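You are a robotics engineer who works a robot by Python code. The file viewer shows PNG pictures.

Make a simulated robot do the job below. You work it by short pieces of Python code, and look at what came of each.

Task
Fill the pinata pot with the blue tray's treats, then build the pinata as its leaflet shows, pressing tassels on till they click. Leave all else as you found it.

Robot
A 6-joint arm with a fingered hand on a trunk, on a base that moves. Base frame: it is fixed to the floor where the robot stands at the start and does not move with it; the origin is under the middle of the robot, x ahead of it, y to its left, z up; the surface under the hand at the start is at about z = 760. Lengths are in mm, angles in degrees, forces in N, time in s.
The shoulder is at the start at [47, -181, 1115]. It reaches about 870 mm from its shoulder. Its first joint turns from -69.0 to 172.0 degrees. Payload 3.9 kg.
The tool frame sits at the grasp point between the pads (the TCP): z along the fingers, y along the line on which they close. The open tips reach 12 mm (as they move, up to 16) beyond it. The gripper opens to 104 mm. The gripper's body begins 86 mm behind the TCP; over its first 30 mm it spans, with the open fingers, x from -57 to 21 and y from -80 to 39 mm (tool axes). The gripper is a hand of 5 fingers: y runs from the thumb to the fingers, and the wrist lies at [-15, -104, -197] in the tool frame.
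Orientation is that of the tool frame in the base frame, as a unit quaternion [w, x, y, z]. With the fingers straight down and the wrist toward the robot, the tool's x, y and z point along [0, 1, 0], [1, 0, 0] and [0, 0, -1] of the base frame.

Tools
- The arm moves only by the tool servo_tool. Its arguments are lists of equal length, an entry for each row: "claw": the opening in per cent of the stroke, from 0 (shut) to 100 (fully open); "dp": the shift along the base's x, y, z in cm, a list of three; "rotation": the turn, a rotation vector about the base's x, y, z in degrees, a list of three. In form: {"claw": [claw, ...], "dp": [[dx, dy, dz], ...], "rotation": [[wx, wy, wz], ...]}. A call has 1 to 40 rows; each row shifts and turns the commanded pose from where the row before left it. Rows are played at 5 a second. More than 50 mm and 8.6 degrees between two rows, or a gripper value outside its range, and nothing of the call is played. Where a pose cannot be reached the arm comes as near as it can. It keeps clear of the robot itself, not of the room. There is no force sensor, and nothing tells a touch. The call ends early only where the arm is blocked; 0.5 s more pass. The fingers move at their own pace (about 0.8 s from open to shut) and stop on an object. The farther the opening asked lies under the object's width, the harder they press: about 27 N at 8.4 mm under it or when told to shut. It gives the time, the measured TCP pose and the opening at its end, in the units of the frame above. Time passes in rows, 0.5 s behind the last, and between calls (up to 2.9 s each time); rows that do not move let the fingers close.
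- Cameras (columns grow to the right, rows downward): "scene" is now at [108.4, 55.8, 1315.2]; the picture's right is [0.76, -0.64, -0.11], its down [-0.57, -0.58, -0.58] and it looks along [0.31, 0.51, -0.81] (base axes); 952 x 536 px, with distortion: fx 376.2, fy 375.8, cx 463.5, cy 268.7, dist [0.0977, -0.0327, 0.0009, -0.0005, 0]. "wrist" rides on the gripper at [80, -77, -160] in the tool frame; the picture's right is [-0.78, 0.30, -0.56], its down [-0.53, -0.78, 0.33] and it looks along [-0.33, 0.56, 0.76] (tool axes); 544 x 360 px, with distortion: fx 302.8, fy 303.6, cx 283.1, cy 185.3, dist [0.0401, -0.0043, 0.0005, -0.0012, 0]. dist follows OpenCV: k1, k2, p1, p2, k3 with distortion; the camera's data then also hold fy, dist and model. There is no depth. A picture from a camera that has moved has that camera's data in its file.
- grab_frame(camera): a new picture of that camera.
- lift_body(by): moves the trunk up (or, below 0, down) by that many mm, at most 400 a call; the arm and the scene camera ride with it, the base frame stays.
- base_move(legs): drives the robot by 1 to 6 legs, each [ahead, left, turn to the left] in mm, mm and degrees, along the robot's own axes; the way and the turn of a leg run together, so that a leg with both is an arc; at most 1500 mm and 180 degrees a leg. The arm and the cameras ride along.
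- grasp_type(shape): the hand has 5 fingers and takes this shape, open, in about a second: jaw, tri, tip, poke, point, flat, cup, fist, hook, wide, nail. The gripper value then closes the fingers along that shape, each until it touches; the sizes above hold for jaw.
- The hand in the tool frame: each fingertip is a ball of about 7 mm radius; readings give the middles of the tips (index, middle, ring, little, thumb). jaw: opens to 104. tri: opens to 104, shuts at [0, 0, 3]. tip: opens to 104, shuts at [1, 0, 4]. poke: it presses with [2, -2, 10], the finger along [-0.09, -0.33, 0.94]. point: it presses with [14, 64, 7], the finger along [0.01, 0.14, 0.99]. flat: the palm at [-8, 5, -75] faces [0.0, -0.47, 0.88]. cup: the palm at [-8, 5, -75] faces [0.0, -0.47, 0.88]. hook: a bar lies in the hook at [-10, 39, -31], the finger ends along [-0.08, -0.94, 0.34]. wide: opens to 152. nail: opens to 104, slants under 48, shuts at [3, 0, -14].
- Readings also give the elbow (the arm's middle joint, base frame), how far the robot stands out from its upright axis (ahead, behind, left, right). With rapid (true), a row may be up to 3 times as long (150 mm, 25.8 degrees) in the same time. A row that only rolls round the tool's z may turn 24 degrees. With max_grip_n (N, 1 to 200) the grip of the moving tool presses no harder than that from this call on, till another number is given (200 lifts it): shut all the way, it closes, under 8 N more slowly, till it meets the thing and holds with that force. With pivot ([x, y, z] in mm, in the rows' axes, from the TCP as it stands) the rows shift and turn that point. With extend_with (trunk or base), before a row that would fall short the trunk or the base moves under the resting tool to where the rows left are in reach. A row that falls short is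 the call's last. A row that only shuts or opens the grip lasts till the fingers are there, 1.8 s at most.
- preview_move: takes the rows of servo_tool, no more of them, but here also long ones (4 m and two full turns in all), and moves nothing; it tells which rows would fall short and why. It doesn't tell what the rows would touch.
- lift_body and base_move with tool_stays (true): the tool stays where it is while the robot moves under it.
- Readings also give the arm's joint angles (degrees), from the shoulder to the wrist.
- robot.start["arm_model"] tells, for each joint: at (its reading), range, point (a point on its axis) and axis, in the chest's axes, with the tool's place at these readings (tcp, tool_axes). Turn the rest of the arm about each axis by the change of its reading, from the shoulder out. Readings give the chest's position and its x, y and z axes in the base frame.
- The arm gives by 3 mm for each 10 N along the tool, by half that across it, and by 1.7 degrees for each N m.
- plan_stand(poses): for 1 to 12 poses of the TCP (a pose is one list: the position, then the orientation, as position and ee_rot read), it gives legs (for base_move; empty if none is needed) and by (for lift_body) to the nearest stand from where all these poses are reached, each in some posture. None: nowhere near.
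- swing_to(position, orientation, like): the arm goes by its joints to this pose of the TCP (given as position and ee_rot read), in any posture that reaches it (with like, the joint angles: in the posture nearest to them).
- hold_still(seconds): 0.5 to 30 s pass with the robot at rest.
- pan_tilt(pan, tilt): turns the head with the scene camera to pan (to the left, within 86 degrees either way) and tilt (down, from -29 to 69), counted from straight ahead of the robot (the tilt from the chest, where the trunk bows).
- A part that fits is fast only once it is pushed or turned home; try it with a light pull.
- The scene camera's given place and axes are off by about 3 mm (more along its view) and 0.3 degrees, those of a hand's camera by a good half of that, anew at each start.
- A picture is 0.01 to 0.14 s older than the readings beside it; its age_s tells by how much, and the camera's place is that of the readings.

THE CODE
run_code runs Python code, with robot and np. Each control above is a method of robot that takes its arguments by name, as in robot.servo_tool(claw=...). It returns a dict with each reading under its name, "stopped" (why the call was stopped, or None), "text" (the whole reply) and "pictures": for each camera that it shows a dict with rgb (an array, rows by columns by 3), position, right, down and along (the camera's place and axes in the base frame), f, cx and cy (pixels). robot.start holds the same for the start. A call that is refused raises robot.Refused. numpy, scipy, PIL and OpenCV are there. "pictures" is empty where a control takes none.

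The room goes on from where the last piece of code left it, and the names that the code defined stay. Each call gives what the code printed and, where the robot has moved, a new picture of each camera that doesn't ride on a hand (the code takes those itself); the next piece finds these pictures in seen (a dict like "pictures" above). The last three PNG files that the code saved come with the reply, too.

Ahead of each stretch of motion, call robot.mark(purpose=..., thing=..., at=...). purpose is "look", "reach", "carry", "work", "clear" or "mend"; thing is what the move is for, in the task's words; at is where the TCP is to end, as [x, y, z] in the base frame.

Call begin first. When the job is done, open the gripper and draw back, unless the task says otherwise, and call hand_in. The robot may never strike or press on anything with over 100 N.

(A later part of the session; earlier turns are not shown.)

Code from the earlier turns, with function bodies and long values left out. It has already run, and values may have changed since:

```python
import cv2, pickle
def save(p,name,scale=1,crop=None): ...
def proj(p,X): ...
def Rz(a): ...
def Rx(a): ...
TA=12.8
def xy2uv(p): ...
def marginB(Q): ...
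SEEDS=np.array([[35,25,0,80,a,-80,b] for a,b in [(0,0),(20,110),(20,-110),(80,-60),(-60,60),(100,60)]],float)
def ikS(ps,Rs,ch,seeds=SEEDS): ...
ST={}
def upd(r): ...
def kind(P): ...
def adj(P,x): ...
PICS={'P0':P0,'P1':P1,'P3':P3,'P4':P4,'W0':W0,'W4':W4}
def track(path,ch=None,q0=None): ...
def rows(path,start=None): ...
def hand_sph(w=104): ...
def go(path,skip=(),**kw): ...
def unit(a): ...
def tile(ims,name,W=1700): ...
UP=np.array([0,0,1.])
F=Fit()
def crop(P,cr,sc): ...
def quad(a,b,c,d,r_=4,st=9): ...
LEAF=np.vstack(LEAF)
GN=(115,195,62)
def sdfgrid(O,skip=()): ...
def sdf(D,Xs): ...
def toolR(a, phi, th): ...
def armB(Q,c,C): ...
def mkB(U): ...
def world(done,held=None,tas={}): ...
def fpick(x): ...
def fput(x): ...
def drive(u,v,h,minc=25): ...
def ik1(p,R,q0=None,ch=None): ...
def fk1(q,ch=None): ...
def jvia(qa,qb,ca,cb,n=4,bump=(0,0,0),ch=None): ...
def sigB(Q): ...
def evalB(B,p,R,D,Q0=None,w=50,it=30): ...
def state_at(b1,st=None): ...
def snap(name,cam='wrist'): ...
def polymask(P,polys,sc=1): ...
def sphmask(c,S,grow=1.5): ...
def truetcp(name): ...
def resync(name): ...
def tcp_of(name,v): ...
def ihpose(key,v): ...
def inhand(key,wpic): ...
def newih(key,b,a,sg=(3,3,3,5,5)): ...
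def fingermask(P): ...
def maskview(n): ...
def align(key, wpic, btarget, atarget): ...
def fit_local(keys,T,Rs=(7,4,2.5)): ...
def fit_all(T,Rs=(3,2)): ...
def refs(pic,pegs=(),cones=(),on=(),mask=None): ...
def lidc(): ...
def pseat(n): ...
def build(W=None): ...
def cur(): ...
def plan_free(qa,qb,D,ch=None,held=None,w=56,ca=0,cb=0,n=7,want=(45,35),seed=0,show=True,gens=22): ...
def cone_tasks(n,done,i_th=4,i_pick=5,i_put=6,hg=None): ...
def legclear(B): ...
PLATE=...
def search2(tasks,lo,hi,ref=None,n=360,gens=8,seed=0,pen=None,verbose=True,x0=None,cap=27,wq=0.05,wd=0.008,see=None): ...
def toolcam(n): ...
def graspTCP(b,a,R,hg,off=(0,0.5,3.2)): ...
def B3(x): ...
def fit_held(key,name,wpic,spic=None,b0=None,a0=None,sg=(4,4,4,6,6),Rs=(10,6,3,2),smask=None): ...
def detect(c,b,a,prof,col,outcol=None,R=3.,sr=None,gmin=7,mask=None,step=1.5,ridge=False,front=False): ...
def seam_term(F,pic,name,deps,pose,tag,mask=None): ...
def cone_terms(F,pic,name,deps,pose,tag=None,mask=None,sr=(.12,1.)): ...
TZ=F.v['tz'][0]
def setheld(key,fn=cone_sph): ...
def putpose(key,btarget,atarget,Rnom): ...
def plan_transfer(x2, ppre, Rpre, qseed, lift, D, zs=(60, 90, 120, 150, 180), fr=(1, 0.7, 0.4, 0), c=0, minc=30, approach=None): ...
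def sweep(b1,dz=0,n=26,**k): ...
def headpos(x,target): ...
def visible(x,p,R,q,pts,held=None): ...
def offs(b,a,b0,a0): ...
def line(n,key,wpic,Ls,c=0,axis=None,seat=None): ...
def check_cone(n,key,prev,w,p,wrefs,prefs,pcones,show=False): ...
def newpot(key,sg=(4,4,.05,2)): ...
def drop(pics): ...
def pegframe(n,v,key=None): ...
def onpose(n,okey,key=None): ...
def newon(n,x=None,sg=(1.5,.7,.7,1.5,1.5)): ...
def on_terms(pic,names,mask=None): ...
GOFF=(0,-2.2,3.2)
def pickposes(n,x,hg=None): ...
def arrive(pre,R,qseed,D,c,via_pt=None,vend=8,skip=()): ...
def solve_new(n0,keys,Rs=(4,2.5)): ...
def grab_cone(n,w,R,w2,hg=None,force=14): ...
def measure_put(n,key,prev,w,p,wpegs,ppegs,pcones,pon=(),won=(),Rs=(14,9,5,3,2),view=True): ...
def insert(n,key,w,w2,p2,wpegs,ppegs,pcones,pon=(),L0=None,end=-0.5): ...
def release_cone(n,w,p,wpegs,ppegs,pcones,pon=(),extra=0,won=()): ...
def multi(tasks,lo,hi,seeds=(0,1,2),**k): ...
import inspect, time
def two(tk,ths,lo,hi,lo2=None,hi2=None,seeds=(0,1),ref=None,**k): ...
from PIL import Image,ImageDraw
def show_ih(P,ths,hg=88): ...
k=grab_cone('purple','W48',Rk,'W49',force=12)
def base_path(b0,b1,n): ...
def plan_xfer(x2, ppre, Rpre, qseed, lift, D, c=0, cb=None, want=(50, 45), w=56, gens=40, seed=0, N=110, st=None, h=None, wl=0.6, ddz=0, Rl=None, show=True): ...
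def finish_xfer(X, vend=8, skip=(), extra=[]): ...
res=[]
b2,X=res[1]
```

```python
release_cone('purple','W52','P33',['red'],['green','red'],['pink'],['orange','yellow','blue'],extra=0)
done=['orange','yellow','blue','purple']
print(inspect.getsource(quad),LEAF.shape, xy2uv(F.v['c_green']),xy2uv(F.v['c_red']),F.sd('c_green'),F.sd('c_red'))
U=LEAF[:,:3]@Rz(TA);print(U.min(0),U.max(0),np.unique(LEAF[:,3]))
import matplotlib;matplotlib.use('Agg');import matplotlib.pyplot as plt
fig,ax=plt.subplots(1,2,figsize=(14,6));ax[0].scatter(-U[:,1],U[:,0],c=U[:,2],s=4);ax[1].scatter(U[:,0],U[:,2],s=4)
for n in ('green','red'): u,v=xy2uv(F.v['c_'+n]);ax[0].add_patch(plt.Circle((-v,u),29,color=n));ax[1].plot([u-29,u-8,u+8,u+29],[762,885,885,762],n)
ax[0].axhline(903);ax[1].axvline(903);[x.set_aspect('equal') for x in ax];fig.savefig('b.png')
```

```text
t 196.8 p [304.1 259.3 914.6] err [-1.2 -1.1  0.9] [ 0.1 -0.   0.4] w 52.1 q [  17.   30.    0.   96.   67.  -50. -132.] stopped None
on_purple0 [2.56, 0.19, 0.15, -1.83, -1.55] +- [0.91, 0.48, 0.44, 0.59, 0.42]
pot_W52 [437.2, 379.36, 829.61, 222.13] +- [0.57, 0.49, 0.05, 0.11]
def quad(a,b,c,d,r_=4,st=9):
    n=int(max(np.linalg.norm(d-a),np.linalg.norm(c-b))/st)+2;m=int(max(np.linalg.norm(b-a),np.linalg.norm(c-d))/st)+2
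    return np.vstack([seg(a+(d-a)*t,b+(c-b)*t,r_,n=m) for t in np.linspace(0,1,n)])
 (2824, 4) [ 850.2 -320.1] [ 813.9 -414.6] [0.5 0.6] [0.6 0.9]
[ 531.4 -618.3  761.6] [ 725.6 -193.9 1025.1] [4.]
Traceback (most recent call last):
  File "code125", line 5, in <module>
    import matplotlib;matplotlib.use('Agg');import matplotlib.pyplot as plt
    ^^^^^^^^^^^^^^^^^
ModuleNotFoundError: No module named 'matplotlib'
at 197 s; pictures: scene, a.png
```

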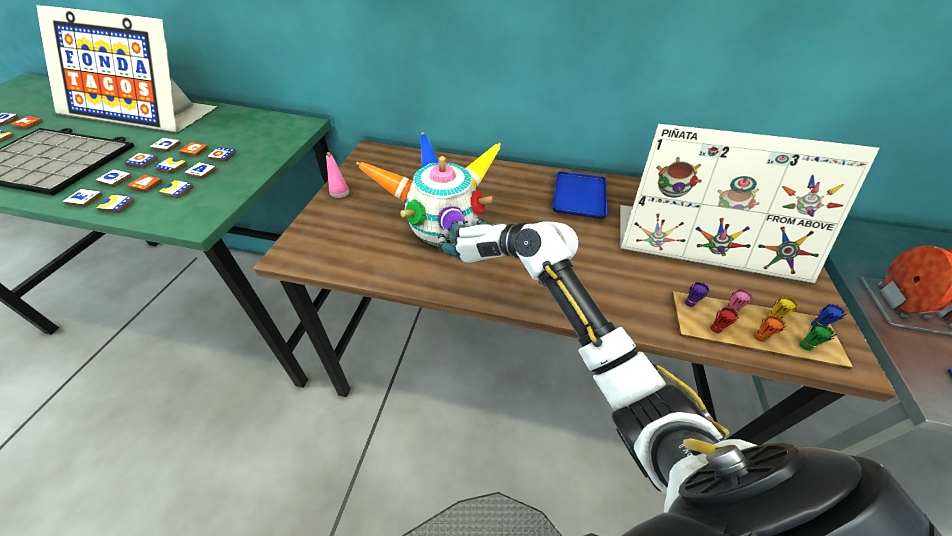

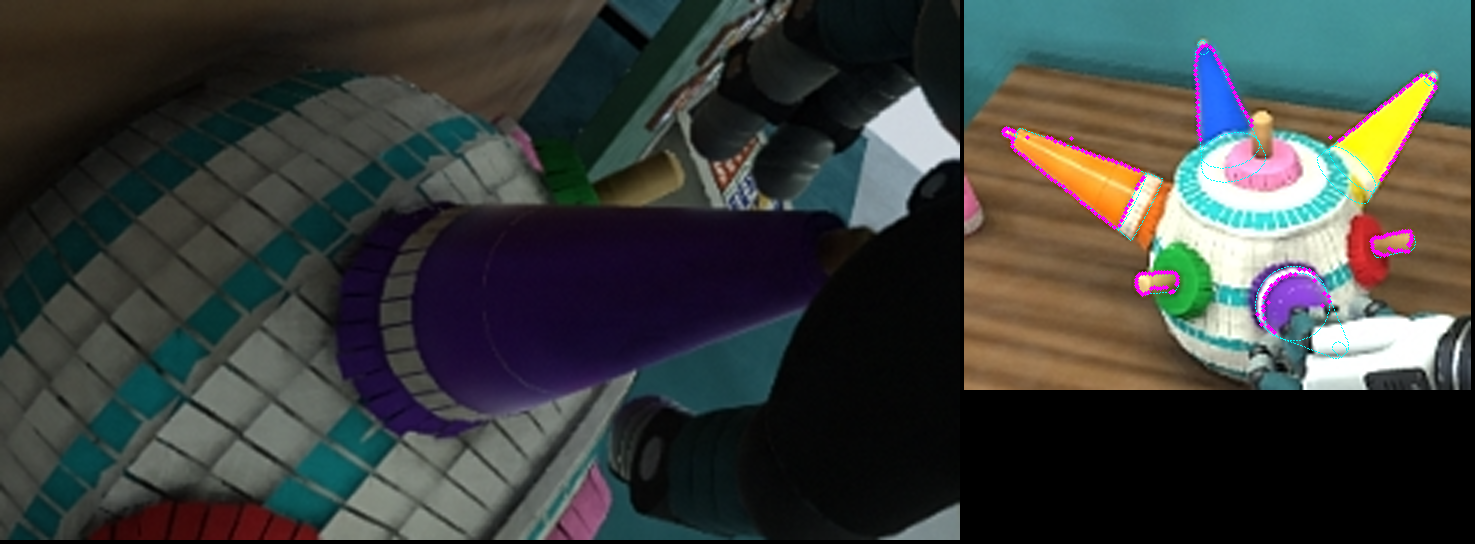

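```python
tk=cone_tasks('green',done);t0=time.time();oG={}
for th in ((-35,0),(0,30),(30,55),(55,78)):
    print('theta',th)
    oG[th]=multi([tk[0]],[-100,-700,-30,-40,th[0],-180,0],[20,400,125,230,th[1],180,0],seeds=(0,1,2,3),cap=30)
print(time.time()-t0)
```

```text
theta (-35, 0)
  alts [([18, -17, 64, -26, 0, 39, 0], np.float64(-4.6)), ([-46, -231, 57, 30, -7, 14, 0], np.float64(-6.8)), ([-64, -350, 91, -40, -4, -16, 0], np.float64(-7.2))]
x [12.0, 37.0, 63.0, -29.0, -35.0, -107.0, 0.0] score 13.6
     q [30, 59, 0, 29, -8, -85, 137] margin,arm,hand (13.0, 30.0, 10.0)
     q [38, 63, 0, 34, -12, -93, 129] margin,arm,hand (15.0, 31.0, 10.0)
theta (0, 30)
  alts [([4, -242, 75, 77, 18, 97, 0], np.float64(6.0)), ([14, -324, 81, 36, 12, 106, 0], np.float64(4.9)), ([20, -173, 59, 18, 24, 110, 0], np.float64(-2.6))]
x [15.0, -255.0, 76.0, 82.0, 23.0, 110.0, 0.0] score 6.3
     q [16, 71, 0, 30, 104, -68, -107] margin,arm,hand (7.0, 21.0, 19.0)
     q [-19, 91, 0, 43, 142, -60, -103] margin,arm,hand (6.0, 56.0, 18.0)
theta (30, 55)
  alts [([-21, -406, 90, 15, 34, 127, 0], np.float64(-2.7)), ([6, -333, 75, 81, 41, 130, 0], np.float64(-2.7)), ([-50, -344, 89, -40, 31, 113, 0], np.float64(-5.9))]
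x [-27.0, -368.0, 82.0, 55.0, 30.0, 113.0, 0.0] score -1.8
     q [29, 69, 0, 23, 92, -64, -111] margin,arm,hand (1.0, 8.0, 21.0)
     q [0, 85, 0, 44, 118, -58, -97] margin,arm,hand (8.0, 73.0, 1.0)
theta (55, 78)
  alts [([-53, 9, 69, -40, 66, 17, 0], np.float64(-2.8)), ([-33, -25, 57, -12, 57, 17, 0], np.float64(-3.2)), ([-31, -410, 41, -40, 75, 134, 0], np.float64(-15.0))]
x [-22.0, -22.0, 46.0, -39.0, 64.0, 17.0, 0.0] score -2.7
     q [45, 31, 0, 24, -51, -51, 7] margin,arm,hand (10.0, 11.0, -2.0)
     q [49, 33, 0, 35, -43, -59, -8] margin,arm,hand (21.0, 7.0, -2.0)
90.43250703811646
at 197 s; pictures: none, as the robot has not moved
```

```python
ks=[k for k in PICS if k.startswith('W')]
ims=[]
for k_ in ks:
    im=cv2.resize(PICS[k_]['rgb'],(272,180),interpolation=cv2.INTER_AREA).copy();cv2.putText(im,k_,(5,20),0,.6,(255,255,255),2);ims.append(im)
while len(ims)%7: ims.append(0*ims[0])
Image.fromarray(np.vstack([np.hstack(ims[i:i+7]) for i in range(0,len(ims),7)])).save('a.png')
print(ST['r']['text']);print(PLATE.round().tolist()[:40]);print(robot.start['text'])
```

```text
time_s: 196.8
position: [304.1, 259.3, 914.6]
ee_rot: [0.598, -0.415, 0.666, 0.164]
grip_width: 52.1
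shape: tri
fingertips: [[9.0, 33.1, 5.1], [-8.3, 34.5, 4.3], [-24.6, -6.4, -56.3], [-36.2, -8.5, -62.9], [0.2, -34.2, 2.7]]
joint angles: [17.0, 29.7, 0.0, 96.4, 67.0, -49.6, -131.7]
elbow: [26.6, -156.6, 960.0]
joints allow a turn about the tool's z of: [70.0, -70.0]
trunk travel left (down, up): [-334.0, 123.0]
robot x, y, heading: [-325.5, -48.2, 53.0]
stands out: [641.0, 315.0, 284.0, 451.0]
chest position: [-332.0, -62.1, 1230.5]
chest axes: [[0.6017, 0.7976, -0.0421], [-0.7982, 0.6024, 0.0031], [0.0278, 0.0317, 0.9991]]
head pan, tilt: [-27.0, 45.0]
[[150.0, -90.0, -235.0, 28.0], [150.0, -90.0, -275.0, 28.0], [155.0, -30.0, -235.0, 28.0], [155.0, -30.0, -275.0, 28.0], [155.0, 30.0, -235.0, 28.0], [155.0, 30.0, -275.0, 28.0], [150.0, 90.0, -235.0, 28.0], [150.0, 90.0, -275.0, 28.0], [120.0, -125.0, -235.0, 28.0], [120.0, -125.0, -275.0, 28.0], [120.0, 125.0, -235.0, 28.0], [120.0, 125.0, -275.0, 28.0], [70.0, -130.0, -235.0, 28.0], [70.0, -130.0, -275.0, 28.0], [70.0, 130.0, -235.0, 28.0], [70.0, 130.0, -275.0, 28.0]]
time_s: 0.0
position: [479.7, -313.6, 939.2]
ee_rot: [0.0, 0.707, 0.707, 0.0]
grip_width: 103.3
shape: jaw
fingertips: [[6.0, 58.1, 3.0], [-10.9, 58.5, 4.2], [-28.5, 60.1, 0.1], [-42.7, 56.1, -19.1], [-0.4, -59.1, 2.3]]
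joint angles: [34.4, 34.5, 0.0, 130.9, 37.0, -112.9, 23.6]
elbow: [193.6, -369.2, 881.5]
trunk travel left (down, up): [-225.0, 232.0]
robot x, y, heading: [-0.3, -1.4, -0.3]
stands out: [556.0, 284.0, 284.0, 447.0]
chest position: [9.2, -3.6, 1118.8]
chest axes: [[0.9897, 0.0004, -0.1429], [0.0, 1.0, 0.003], [0.1429, -0.003, 0.9897]]
head pan, tilt: [50.1, 49.1]
at 197 s; pictures: a.png
```

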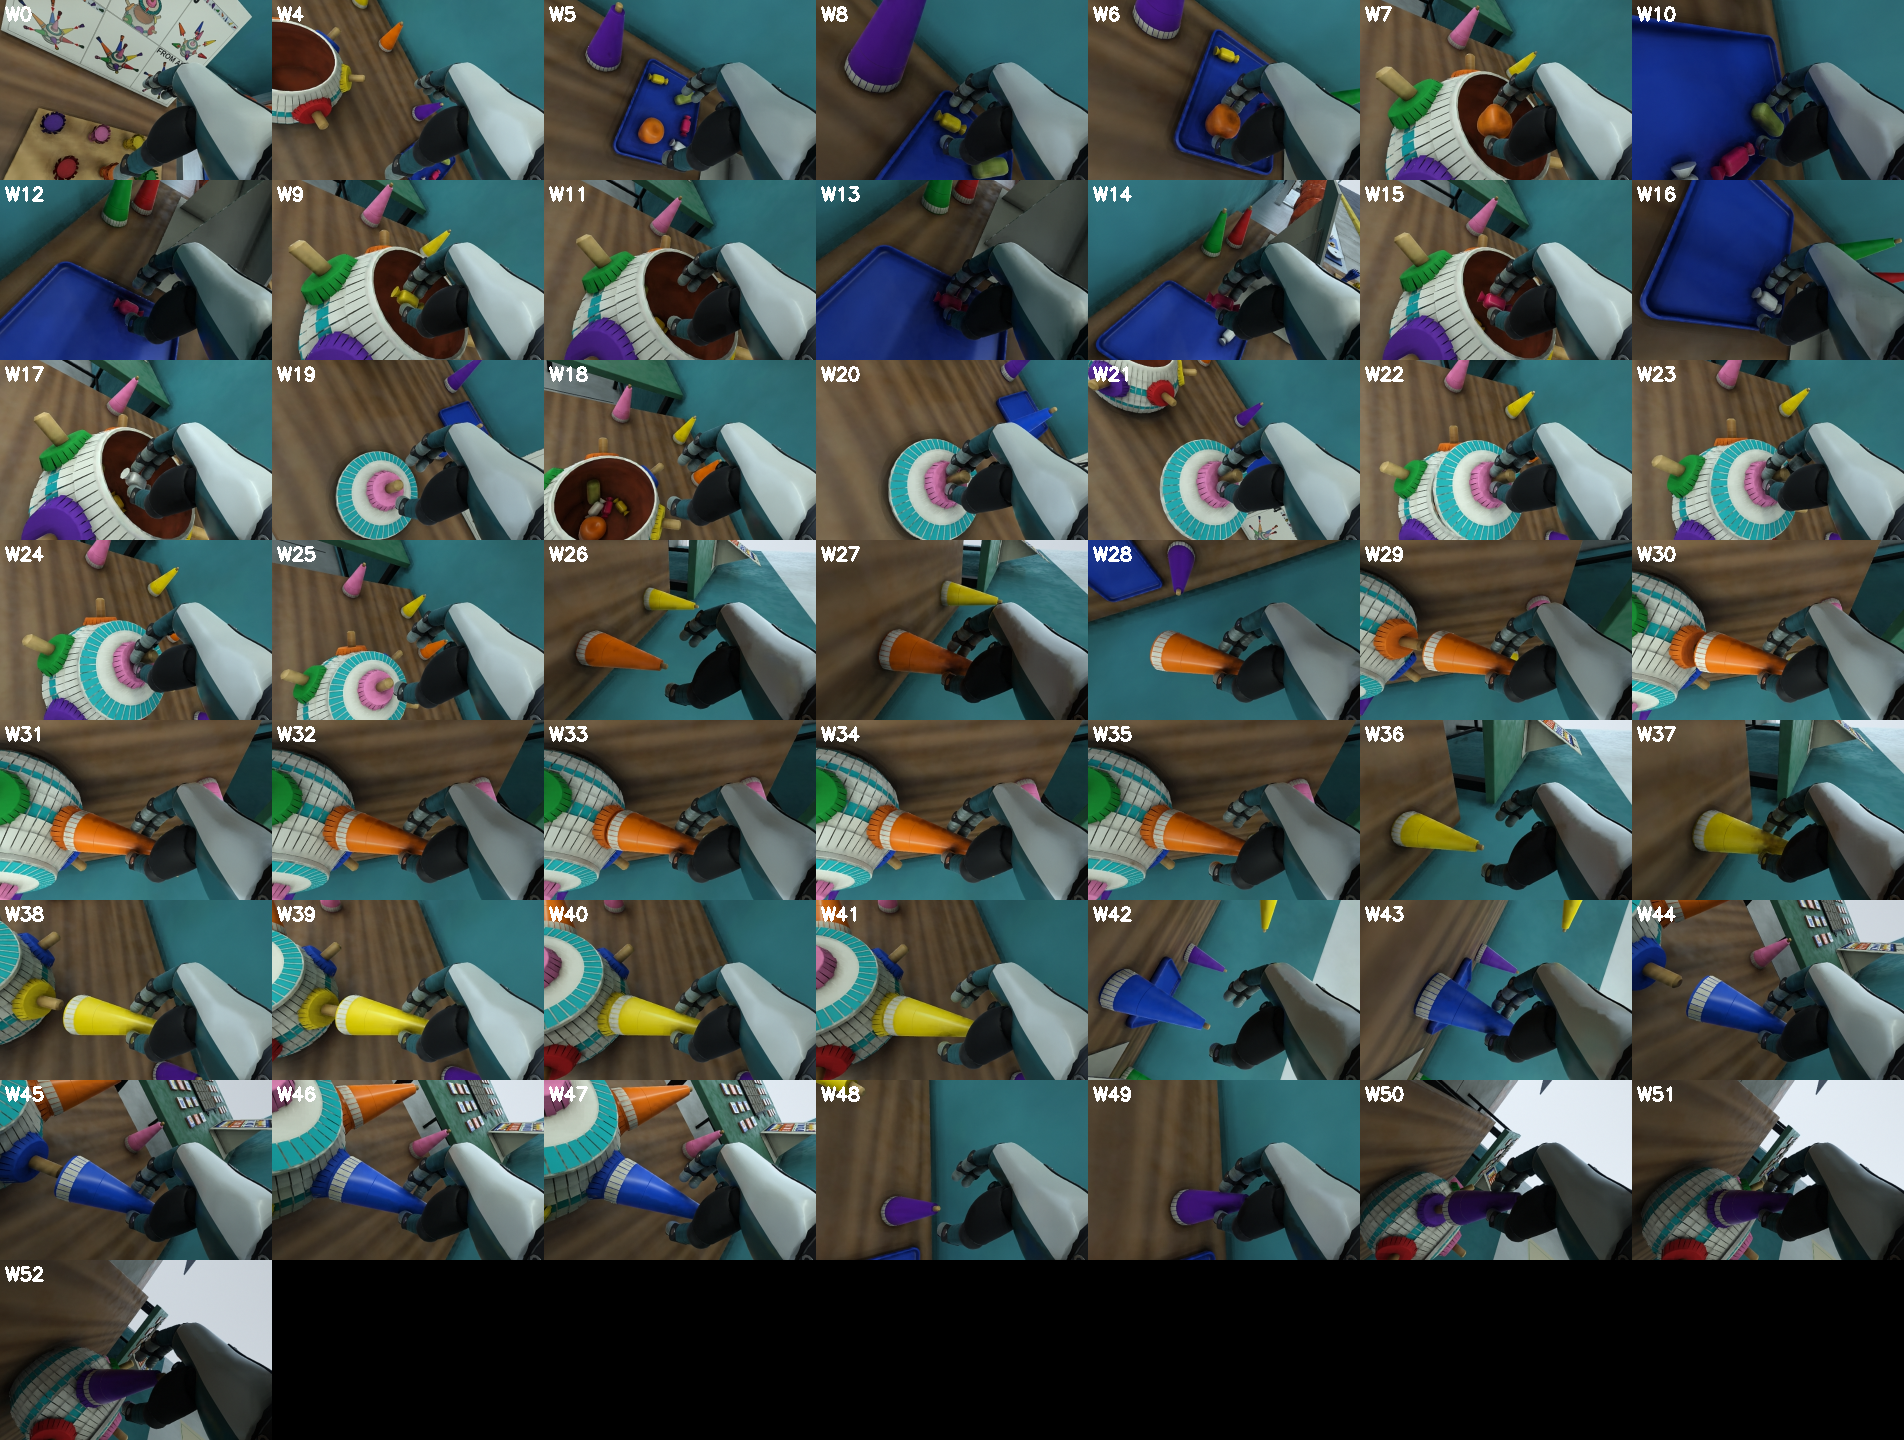

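```python
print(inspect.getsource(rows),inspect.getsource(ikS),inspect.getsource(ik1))
Bc=np.r_[ST['b'][:2],0];Hd=ST['b'][2]
def probe_pose(az,r,z,roll,pitch=20):
    d=Rz(Hd+az)@np.array([1.,0,0]);zt=-d*np.cos(np.radians(pitch))-UP*np.sin(np.radians(pitch));y=unit(UP-zt*(zt@UP));x=np.cross(y,zt)
    return Bc+d*r+[0,0,z],np.array([x,y,zt]).T@Rz(roll)
for az in (0,-30,-60,-85):
    for pitch in (0,30):
        o=[]
        for roll in range(-180,180,30):
            p,R=probe_pose(az,180,750,roll,pitch);Q,mg,ca,ch_=evalB(np.array([[*ST['b'],cur()[3]]]),p[None],R[None],np.full(GN,150.,'f4'));o.append((round(float(mg[0])),roll,Q[0].round().astype(int).tolist()))
        print(az,pitch,sorted(o)[::-1][:2])
```

```text
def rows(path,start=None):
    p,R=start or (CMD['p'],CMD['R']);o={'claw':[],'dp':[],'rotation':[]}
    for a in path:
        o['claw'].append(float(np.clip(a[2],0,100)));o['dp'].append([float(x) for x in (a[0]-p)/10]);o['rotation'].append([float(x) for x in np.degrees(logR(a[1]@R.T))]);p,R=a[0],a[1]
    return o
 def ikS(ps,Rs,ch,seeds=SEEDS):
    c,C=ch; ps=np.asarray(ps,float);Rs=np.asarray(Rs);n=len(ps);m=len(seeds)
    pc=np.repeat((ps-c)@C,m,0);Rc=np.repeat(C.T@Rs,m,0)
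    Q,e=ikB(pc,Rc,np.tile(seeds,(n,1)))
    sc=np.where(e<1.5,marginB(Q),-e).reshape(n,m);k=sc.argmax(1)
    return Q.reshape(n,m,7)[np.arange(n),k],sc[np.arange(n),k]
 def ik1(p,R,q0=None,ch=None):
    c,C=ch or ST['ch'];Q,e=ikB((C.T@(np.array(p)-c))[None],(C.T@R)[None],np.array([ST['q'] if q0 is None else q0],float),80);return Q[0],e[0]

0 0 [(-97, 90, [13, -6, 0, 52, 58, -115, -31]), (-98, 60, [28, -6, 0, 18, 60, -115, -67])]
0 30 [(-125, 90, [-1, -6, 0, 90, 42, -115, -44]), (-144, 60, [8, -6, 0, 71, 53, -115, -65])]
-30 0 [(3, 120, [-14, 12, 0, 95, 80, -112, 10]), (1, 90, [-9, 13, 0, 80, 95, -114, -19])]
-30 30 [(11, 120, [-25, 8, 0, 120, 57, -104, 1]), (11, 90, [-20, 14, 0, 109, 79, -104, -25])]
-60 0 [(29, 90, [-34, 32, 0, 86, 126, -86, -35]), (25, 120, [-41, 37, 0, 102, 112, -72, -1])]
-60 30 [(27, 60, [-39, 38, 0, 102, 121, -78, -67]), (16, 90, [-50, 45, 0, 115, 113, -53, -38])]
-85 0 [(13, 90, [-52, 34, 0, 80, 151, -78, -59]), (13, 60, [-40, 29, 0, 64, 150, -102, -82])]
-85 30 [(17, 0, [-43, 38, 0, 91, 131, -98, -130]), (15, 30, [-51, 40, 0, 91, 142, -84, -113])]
at 197 s; pictures: none, as the robot has not moved
```

```python
def probe(az,z,roll,pitch,q,r0=300,r1=20,st=10,verbose=False):
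    p,R=probe_pose(az,r0,z,roll,pitch);qa,e=ik1(*probe_pose(az,180,z,roll,pitch),q);qa,e=ik1(p,R,qa)
    path=[(*fk1(ST['q']+(qa-ST['q'])*t),0) for t in np.linspace(0,1,11)[1:]];rs=np.arange(r0-st,r1-1,-st)[:30];path+=[(*probe_pose(az,r,z,roll,pitch),0) for r in rs]
    Q,E=track(path);o=robot.preview_move(**rows(path))
    if verbose: print(o['text'],{k:v for k,v in o.items() if k!='text'});print(marginB(Q).round(),E.round())
    return o,rs,Q,E
o,rs,Q,E=probe(-60,750,90,0,np.array([-34,32,0,86,126,-86,-35.]),verbose=True);print(rs)
```

```text
would fall short: row 18, 19, 20, 21, 22, 23, 24, 25, 26, 27, 28, 29, 30, 31, 32, 33, 34, 35, 36, 37, 38 (row 18: the arm would meet the robot's body; short by 10.0 mm and 0.0 degrees; no clear posture reaches the last pose from here; it does with the base 0.0 mm ahead and 200.0 to the left; with extend_with the robot looks for a place from which the rows are in reach)
fingertips at the last pose, as now bent (base frame): [[-305.0, -18.0, 759.0], [-305.0, -17.0, 741.0], [-249.0, -65.0, 725.0], [-244.0, -67.0, 713.0], [-312.0, -85.0, 750.0]] {'stopped': None, 'would fall short': "row 18, 19, 20, 21, 22, 23, 24, 25, 26, 27, 28, 29, 30, 31, 32, 33, 34, 35, 36, 37, 38 (row 18: the arm would meet the robot's body; short by 10.0 mm and 0.0 degrees; no clear posture reaches the last pose from here; it does with the base 0.0 mm ahead and 200.0 to the left; with extend_with the robot looks for a place from which the rows are in reach)", 'fingertips at the last pose, as now bent (base frame)': [[-305.0, -18.0, 759.0], [-305.0, -17.0, 741.0], [-249.0, -65.0, 725.0], [-244.0, -67.0, 713.0], [-312.0, -85.0, 750.0]], 'pictures': {}}
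[37. 38. 39. 39. 40. 35. 30. 25. 20. 15. 17. 18. 20. 21. 22. 23. 25. 26. 27. 28. 28. 29. 30. 31. 31. 32. 31. 31. 30. 29. 28. 27. 26. 24. 23. 21. 20.
 18.] [0. 0. 0. 0. 0. 0. 0. 0. 0. 0. 0. 0. 0. 0. 0. 0. 0. 0. 0. 0. 0. 0. 0. 0. 0. 0. 0. 0. 0. 0. 0. 0. 0. 0. 0. 0. 0. 0.]
[290 280 270 260 250 240 230 220 210 200 190 180 170 160 150 140 130 120 110 100  90  80  70  60  50  40  30  20]
at 197 s; pictures: scene
```

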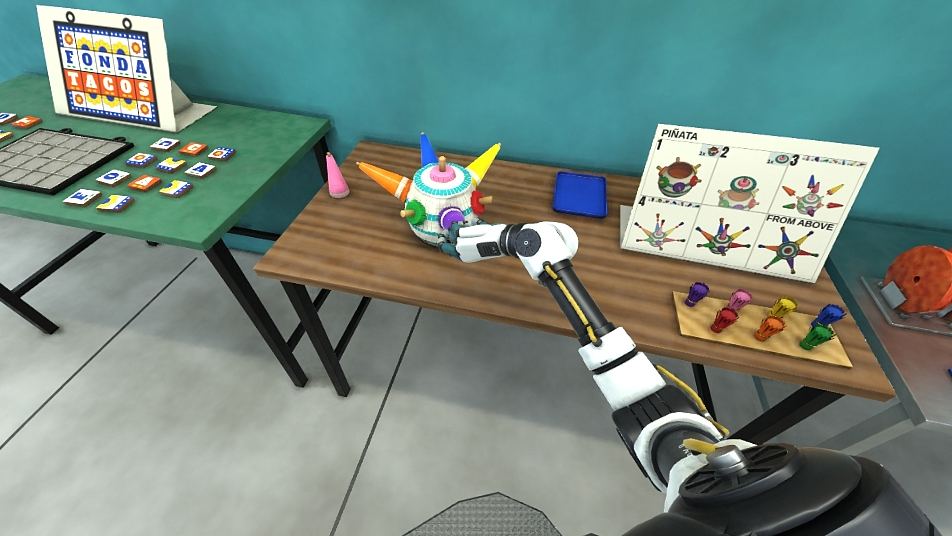

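```python
import re
for z in (600,680,750,820,900):
    out=[]
    for az in (-30,-45,-60,-75,-90,-105):
        best=None
        for pitch in (0,25):
            for roll in range(-180,180,30):
                p,R=probe_pose(az,230,z,roll,pitch);Q,mg,ca,ch_=evalB(np.array([[*ST['b'],cur()[3]]]),p[None],R[None],np.full(GN,150.,'f4'));s_=mg[0]-pitch*.3
                if best is None or s_>best[0]: best=(s_,roll,pitch,Q[0])
        try:
            o,rs,Q,E=probe(az,z,best[1],best[2],best[3],r0=330,r1=40)
            m=re.search(r'\(row (\d+): ([^;]*);',o['text']);i=int(m.group(1))-11
            out.append((az,int(rs[i]) if i>=0 else -i,m.group(2)[-12:],round(best[0]),best[1],best[2]))
        except Exception as e: out.append((az,'x'))
    print(z,out)
```

```text
600 [(-30, 320, 'is stretched', 10, 150, 0), (-45, 320, 'is stretched', 19, 150, 0), (-60, 220, "robot's body", 28, 150, 0), (-75, 190, "robot's body", 34, 150, 0), (-90, 180, "robot's body", 28, -150, 0), (-105, 190, "robot's body", 23, -150, 0)]
680 [(-30, 220, "robot's body", 7, 120, 25), (-45, 230, "robot's body", 23, 120, 25), (-60, 220, "robot's body", 31, 150, 0), (-75, 190, "robot's body", 27, 120, 0), (-90, 180, "robot's body", 18, 120, 0), (-105, 190, "robot's body", 16, -120, 0)]
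750 [(-30, 220, "robot's body", 3, 120, 25), (-45, 210, "robot's body", 23, 90, 25), (-60, 220, "robot's body", 29, 120, 0), (-75, 180, "robot's body", 22, -150, 0), (-90, 180, "robot's body", 17, -120, 0), (-105, 190, "robot's body", 10, -90, 0)]
820 [(-30, 170, "robot's body", 3, 90, 25), (-45, 190, "robot's body", 28, 120, 0), (-60, 180, "robot's body", 22, 90, 0), (-75, 160, "robot's body", 10, -150, 0), (-90, 90, "robot's body", 8, -90, 0), (-105, 320, 'he shoulder)', 1, -60, 0)]
900 [(-30, 100, "robot's body", 11, 90, 25), (-45, 120, "robot's body", 28, 90, 0), (-60, 150, 'he shoulder)', 12, -150, 0), (-75, 2, 'this posture', 11, -120, 0), (-90, 320, 'he shoulder)', 5, -60, 0), (-105, 320, 'he shoulder)', -20, 30, 0)]
at 197 s; pictures: scene
```

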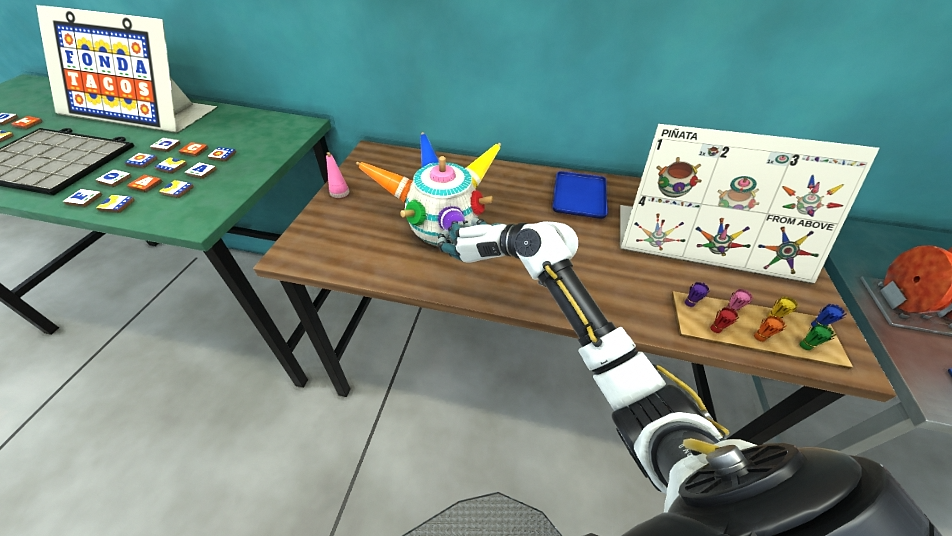

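```python
Dg=sdfgrid(build(world(done,'green')));Wr=world(done+['green'],'red');Dr=sdfgrid(build(Wr))
H=np.vstack([hand_sph(44),[[-15,-104,-197,46]]])
for n,D_ in (('green',Dg),('red',Dr)):
    print(n,'rows theta, cols phi');print('    ',' '.join('%4d'%p for p in range(-180,180,15)))
    for th in range(-80,81,10):
        o=[]
        for ph in range(-180,180,15):
            R=toolR(UP,ph,th);p=np.r_[F.v['c_'+n],TZ+95];o.append((sdf(D_,H[:,:3]@R.T+p)-H[:,3]).min())
        print('%4d'%th,' '.join('%4d'%x if x>0 else '   .' for x in o))
save(PICS['W14'],'a.png',3);save(PICS['W12'],'b.png',2)
```

```text
green rows theta, cols phi
     -180 -165 -150 -135 -120 -105  -90  -75  -60  -45  -30  -15    0   15   30   45   60   75   90  105  120  135  150  165
 -80    .    .    .   19   23   28   14    .    .    .    .    .    .    .    .    .    .    .    .    .    .    .    .    .
 -70    .    .    .   19   23   29    3    .    .    .    .    .    .    .    .    .    .    .    .    .    .    .    .    .
 -60    .    .    .   12   23   29    .    .    .    .    .    .    .    .    .    .    .    .    .    .    .    .    .    .
 -50    .    .    .    .   23   29    .    .    .    .    .    .    .    .    .    .    .    .    .    .    .    .    .    .
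 -40    .    .    .    .    3   27    1    .    .    .    .    .    .    .    .    .    .    .    .    .    .    .    .    .
 -30    .    .    .    .    .    .   18    .    .    .    .    .    .    .    .    .    .    .    .    .    .    .    .    .
 -20    .    .    .    .    .    .    .    9    .    .    .    .    .    .    .    .    .    .    .    .    .    .    .    .
 -10    .    .    .    .    .    .    .    .    0   13    2    .    0    .    .    .    .    .    .    .    .    .    .    .
   0    .    .    .    .    .    .    .    .    .    0    5    0    .    .    .    .    .    .    .    .    .    .    .    .
  10    .    .    .    .    .    .    .    .    .    .    1    .    .    .    0    .    .    .    3   11    .    .    .    .
  20    .    .    .    .    .    .    .    .    .    .    .    .    .    0    .    .    .    .    .   10   25    .    .    .
  30    .    .    .    .    .    .    .    .    .    .    .    .    .    .    .    .    .    .    .    5   31   23    .    .
  40    .    .    .    .    .    .    .    .    .    .    .    .    .    .    .    .    .    .    .    1   33   28    8    .
  50    .    .    .    .    .    .    .    .    .    .    .    .    .    0    .    .    .    .    .    .   16   19   13    .
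  60    .    .    .    .    .    .    .    .    .    .    .    .    .    0    .    .    .    .    .    .   11   11    1    .
  70    .    .    .    .    .    .    .    .    .    .    .    .    .    0    .    .    .    .    .    .   12    6    .    .
  80    .    .    .    .    .    .    .    .    .    .    .    .    .    1   10    .    .    .    .    .   16    4    .    .
red rows theta, cols phi
     -180 -165 -150 -135 -120 -105  -90  -75  -60  -45  -30  -15    0   15   30   45   60   75   90  105  120  135  150  165
 -80    .    .    1   44   22    .    .    .    .    .    .    .    .   35   20    .    .    .    .    .    .    .    .    .
 -70    .    .    0   50   33    .    .    .    .    .    .    .    .   27   19    .    .    .    .    .    .    .    .    .
 -60    .    .    .   48   41    .    .    .    .    .    .    .    .   19   20    .    .    .    .    .    .    .    .    .
 -50    .    .    .   33   38    .    .    .    .    .    .    .    .    5   21    0    .    .    .    .    .    .    .    .
 -40    .    .    .   15   39    3    .    .    .    .    .    .    .    .   23    4    .    .    .    .    .    .    .    .
 -30    .    .    .    .   15   19    .    .    .    .    .    .    .    .   13    9    .    .    .    .    .    .    .    .
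 -20    .    .    .    .    .    5   15    .    .    .    .    .    .    .    5   15    5    .    .    .    .    .    .    .
 -10    .    .    .    .    .    .    .   13    0    .    .    .    .    .    .    1    4   12   12    .    .    .    .    .
   0    .    .    .    .    .    .    .    .    8   11    .    .    .    .    .    .    .    .    .   18    .    .    .    .
  10    .    .    .    .    .    .    .    .    .   13   15    .    .    .    .    .    .    .    .    .   19    4    .    .
  20    .    .    .    .    .    .    .    .    .    .   31    8    .    .    .    .    .    .    .    .    7   32    2    .
  30    .    .    .    .    .    .    .    .    .    .   18   19    .    .    .    .    .    .    .    .    3   37   24    .
  40    .    .    .    .    .    .    .    .    .    .    8   22    .    .    .    .    .    .    .    .    .   38   45    4
  50    .    .    .    .    .    .    .    .    .    .    0   16    7    .    .    .    .    .    .    .    .   23   58   16
  60    .    .    .    .    .    .    .    .    .    .    .   12   24    .    .    .    .    .    .    .    .   18   58   27
  70    .    .    .    .    .    .    .    .    .    .    .    9   29    0    .    .    .    .    .    .    .   13   48   35
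  80    .    .    .    .    .    .    .    .    .    .    .    7   16    8    .    .    .    .    .    .    .    7   16   16
at 197 s; pictures: a.png, b.png
```

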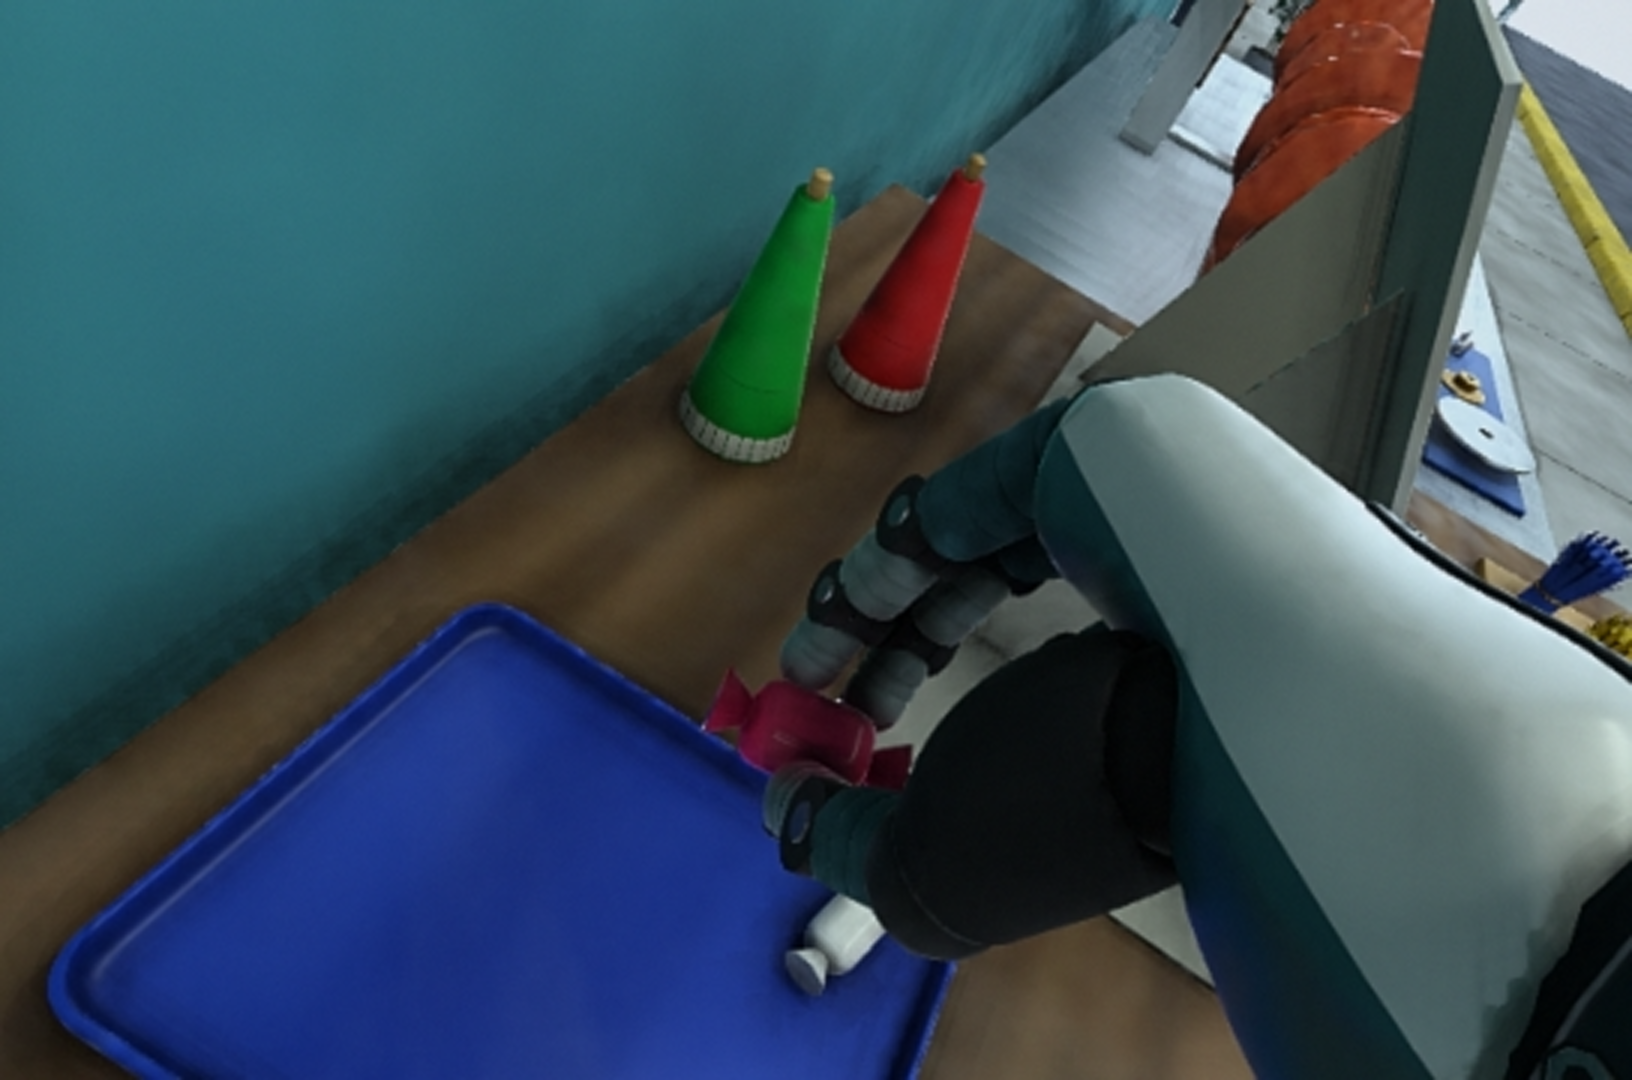

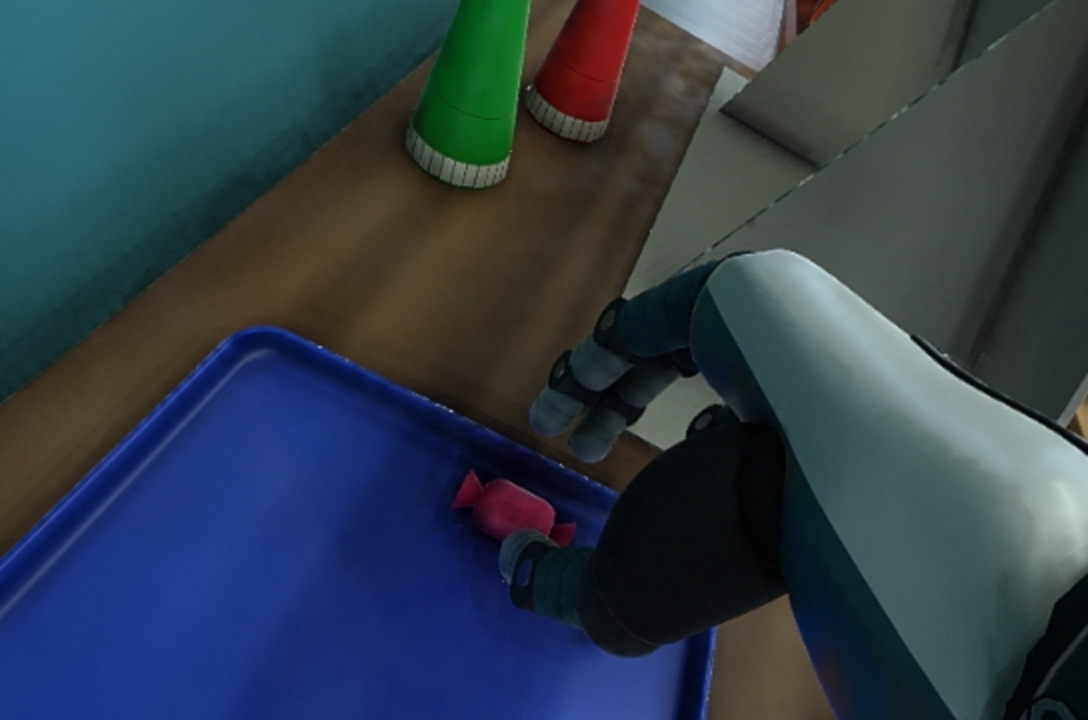

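```python
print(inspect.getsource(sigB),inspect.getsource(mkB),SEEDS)
def pickR(x): return toolR(UP,x[5],x[4])@Rx(x[7])
def hard_task(n,D_,lift=30):
    def fpick(x): R=pickR(x);g=np.r_[F.v['c_'+n],TZ+x[6]]-R@np.array(GOFF);return [(g,R),(g+[0,0,lift],R)]
    return (fpick,D_,46)
ISL={'green':{'A':((-80,-30),(-140,-90)),'B':((10,55),(100,145)),'C':((-25,10),(-85,-20)),'D':((45,80),(0,40))},
     'red':{'A':((-80,-20),(-145,-90)),'B':((0,75),(100,170)),'C':((-10,80),(-70,10)),'E':((-80,-5),(10,95))}}
t0=time.time();oH={}
for n,D_ in (('green',Dg),('red',Dr)):
    for k_,(th,ph) in ISL[n].items():
        print('=====',n,k_)
        oH[n,k_]=multi([hard_task(n,D_)],[-40,-650,0,-60,th[0],ph[0],85,-8],[40,250,125,230,th[1],ph[1],100,8],seeds=(0,1,2),cap=30)
print(time.time()-t0)
```

```text
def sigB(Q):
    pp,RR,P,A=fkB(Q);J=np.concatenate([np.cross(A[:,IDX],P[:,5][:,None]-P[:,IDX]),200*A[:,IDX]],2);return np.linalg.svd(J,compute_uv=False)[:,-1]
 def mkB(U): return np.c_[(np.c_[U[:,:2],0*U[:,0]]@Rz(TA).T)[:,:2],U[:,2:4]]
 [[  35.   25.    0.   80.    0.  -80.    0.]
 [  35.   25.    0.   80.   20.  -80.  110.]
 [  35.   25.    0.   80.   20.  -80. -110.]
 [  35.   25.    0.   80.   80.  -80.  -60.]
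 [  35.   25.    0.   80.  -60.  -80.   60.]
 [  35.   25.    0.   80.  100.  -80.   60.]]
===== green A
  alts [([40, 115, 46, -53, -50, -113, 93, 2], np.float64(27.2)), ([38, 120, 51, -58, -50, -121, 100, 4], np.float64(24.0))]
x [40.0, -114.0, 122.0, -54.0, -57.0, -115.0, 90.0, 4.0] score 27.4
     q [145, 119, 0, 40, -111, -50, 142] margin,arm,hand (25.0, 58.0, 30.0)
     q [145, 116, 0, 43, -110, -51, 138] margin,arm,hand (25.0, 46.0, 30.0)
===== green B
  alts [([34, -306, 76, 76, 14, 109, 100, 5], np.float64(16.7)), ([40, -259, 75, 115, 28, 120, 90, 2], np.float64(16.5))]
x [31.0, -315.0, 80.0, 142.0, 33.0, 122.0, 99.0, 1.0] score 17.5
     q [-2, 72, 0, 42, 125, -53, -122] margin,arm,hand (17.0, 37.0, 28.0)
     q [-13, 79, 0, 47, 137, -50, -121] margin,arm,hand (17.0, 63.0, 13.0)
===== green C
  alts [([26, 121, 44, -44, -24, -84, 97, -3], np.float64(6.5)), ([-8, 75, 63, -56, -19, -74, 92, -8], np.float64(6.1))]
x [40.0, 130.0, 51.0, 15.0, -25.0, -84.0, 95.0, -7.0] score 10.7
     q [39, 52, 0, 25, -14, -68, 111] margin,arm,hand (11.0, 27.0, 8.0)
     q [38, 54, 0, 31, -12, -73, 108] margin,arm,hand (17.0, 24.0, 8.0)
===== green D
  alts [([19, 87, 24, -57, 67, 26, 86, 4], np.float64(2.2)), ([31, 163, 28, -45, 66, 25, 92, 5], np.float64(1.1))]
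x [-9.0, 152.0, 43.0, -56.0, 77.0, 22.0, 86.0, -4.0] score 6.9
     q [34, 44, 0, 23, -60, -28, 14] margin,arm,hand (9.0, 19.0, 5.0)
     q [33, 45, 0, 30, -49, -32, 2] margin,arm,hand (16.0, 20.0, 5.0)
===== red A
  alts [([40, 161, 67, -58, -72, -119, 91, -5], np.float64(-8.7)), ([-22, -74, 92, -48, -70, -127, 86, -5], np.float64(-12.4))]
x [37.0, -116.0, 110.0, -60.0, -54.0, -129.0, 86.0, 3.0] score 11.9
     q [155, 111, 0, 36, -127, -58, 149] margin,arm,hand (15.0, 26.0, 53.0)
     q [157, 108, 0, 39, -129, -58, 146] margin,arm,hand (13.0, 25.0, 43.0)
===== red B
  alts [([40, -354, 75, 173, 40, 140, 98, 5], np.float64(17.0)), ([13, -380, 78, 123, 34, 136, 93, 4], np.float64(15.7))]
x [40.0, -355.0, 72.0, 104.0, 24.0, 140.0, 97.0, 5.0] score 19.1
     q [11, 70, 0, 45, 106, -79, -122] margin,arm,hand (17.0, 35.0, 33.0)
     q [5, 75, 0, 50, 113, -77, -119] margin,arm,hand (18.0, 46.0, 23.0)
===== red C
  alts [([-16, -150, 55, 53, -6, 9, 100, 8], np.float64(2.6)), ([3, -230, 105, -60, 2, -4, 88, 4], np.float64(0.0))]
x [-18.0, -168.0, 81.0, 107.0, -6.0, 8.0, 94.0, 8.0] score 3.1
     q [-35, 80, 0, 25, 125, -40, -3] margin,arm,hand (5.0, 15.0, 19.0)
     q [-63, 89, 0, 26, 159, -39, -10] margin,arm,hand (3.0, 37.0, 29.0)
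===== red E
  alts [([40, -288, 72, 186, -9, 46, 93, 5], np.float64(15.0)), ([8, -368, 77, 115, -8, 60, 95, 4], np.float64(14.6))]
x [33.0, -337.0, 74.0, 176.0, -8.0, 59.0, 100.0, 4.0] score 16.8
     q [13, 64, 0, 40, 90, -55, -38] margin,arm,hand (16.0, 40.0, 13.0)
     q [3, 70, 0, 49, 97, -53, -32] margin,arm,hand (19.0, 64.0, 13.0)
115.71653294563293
at 197 s; pictures: none, as the robot has not moved
```

```python
print([k for k in PICS['P29']])
def dots(nm,pts,sc,cr,col=(255,0,255)):
    c=F.cam(nm) if nm in F.v else adj(PICS[nm],F.v[kind(PICS[nm])]);im=np.array(crop(PICS[nm],cr,sc)).copy();ok=(pts-c['position'])@c['along']>30
    for u in (proj(c,pts[ok])-cr[:2]+.5)*sc-.5:
        if np.abs(u).max()<5000: cv2.circle(im,(int(round(u[0])),int(round(u[1]))),1,col,-1)
    return im
L=LEAF[:,:3]
wl=np.array([[903,v,760.3] for v in range(-700,700,8)])@Rz(TA).T
tile([dots('W14',np.vstack([L,wl]),2,(0,0,544,360)),dots('P24',np.vstack([L,wl]),4,(420,60,640,250)),dots('P31',np.vstack([L,wl]),3,(600,110,890,300)),dots('W12',np.vstack([L,wl]),1.5,(0,0,544,360))],'a.png',2000)
```

```text
['position', 'right', 'down', 'along', 'f', 'cx', 'cy', 'fy', 'dist', 'model', 'age_s', 'rgb', 'tcp', 'ft', 'w']
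at 197 s; pictures: a.png
```

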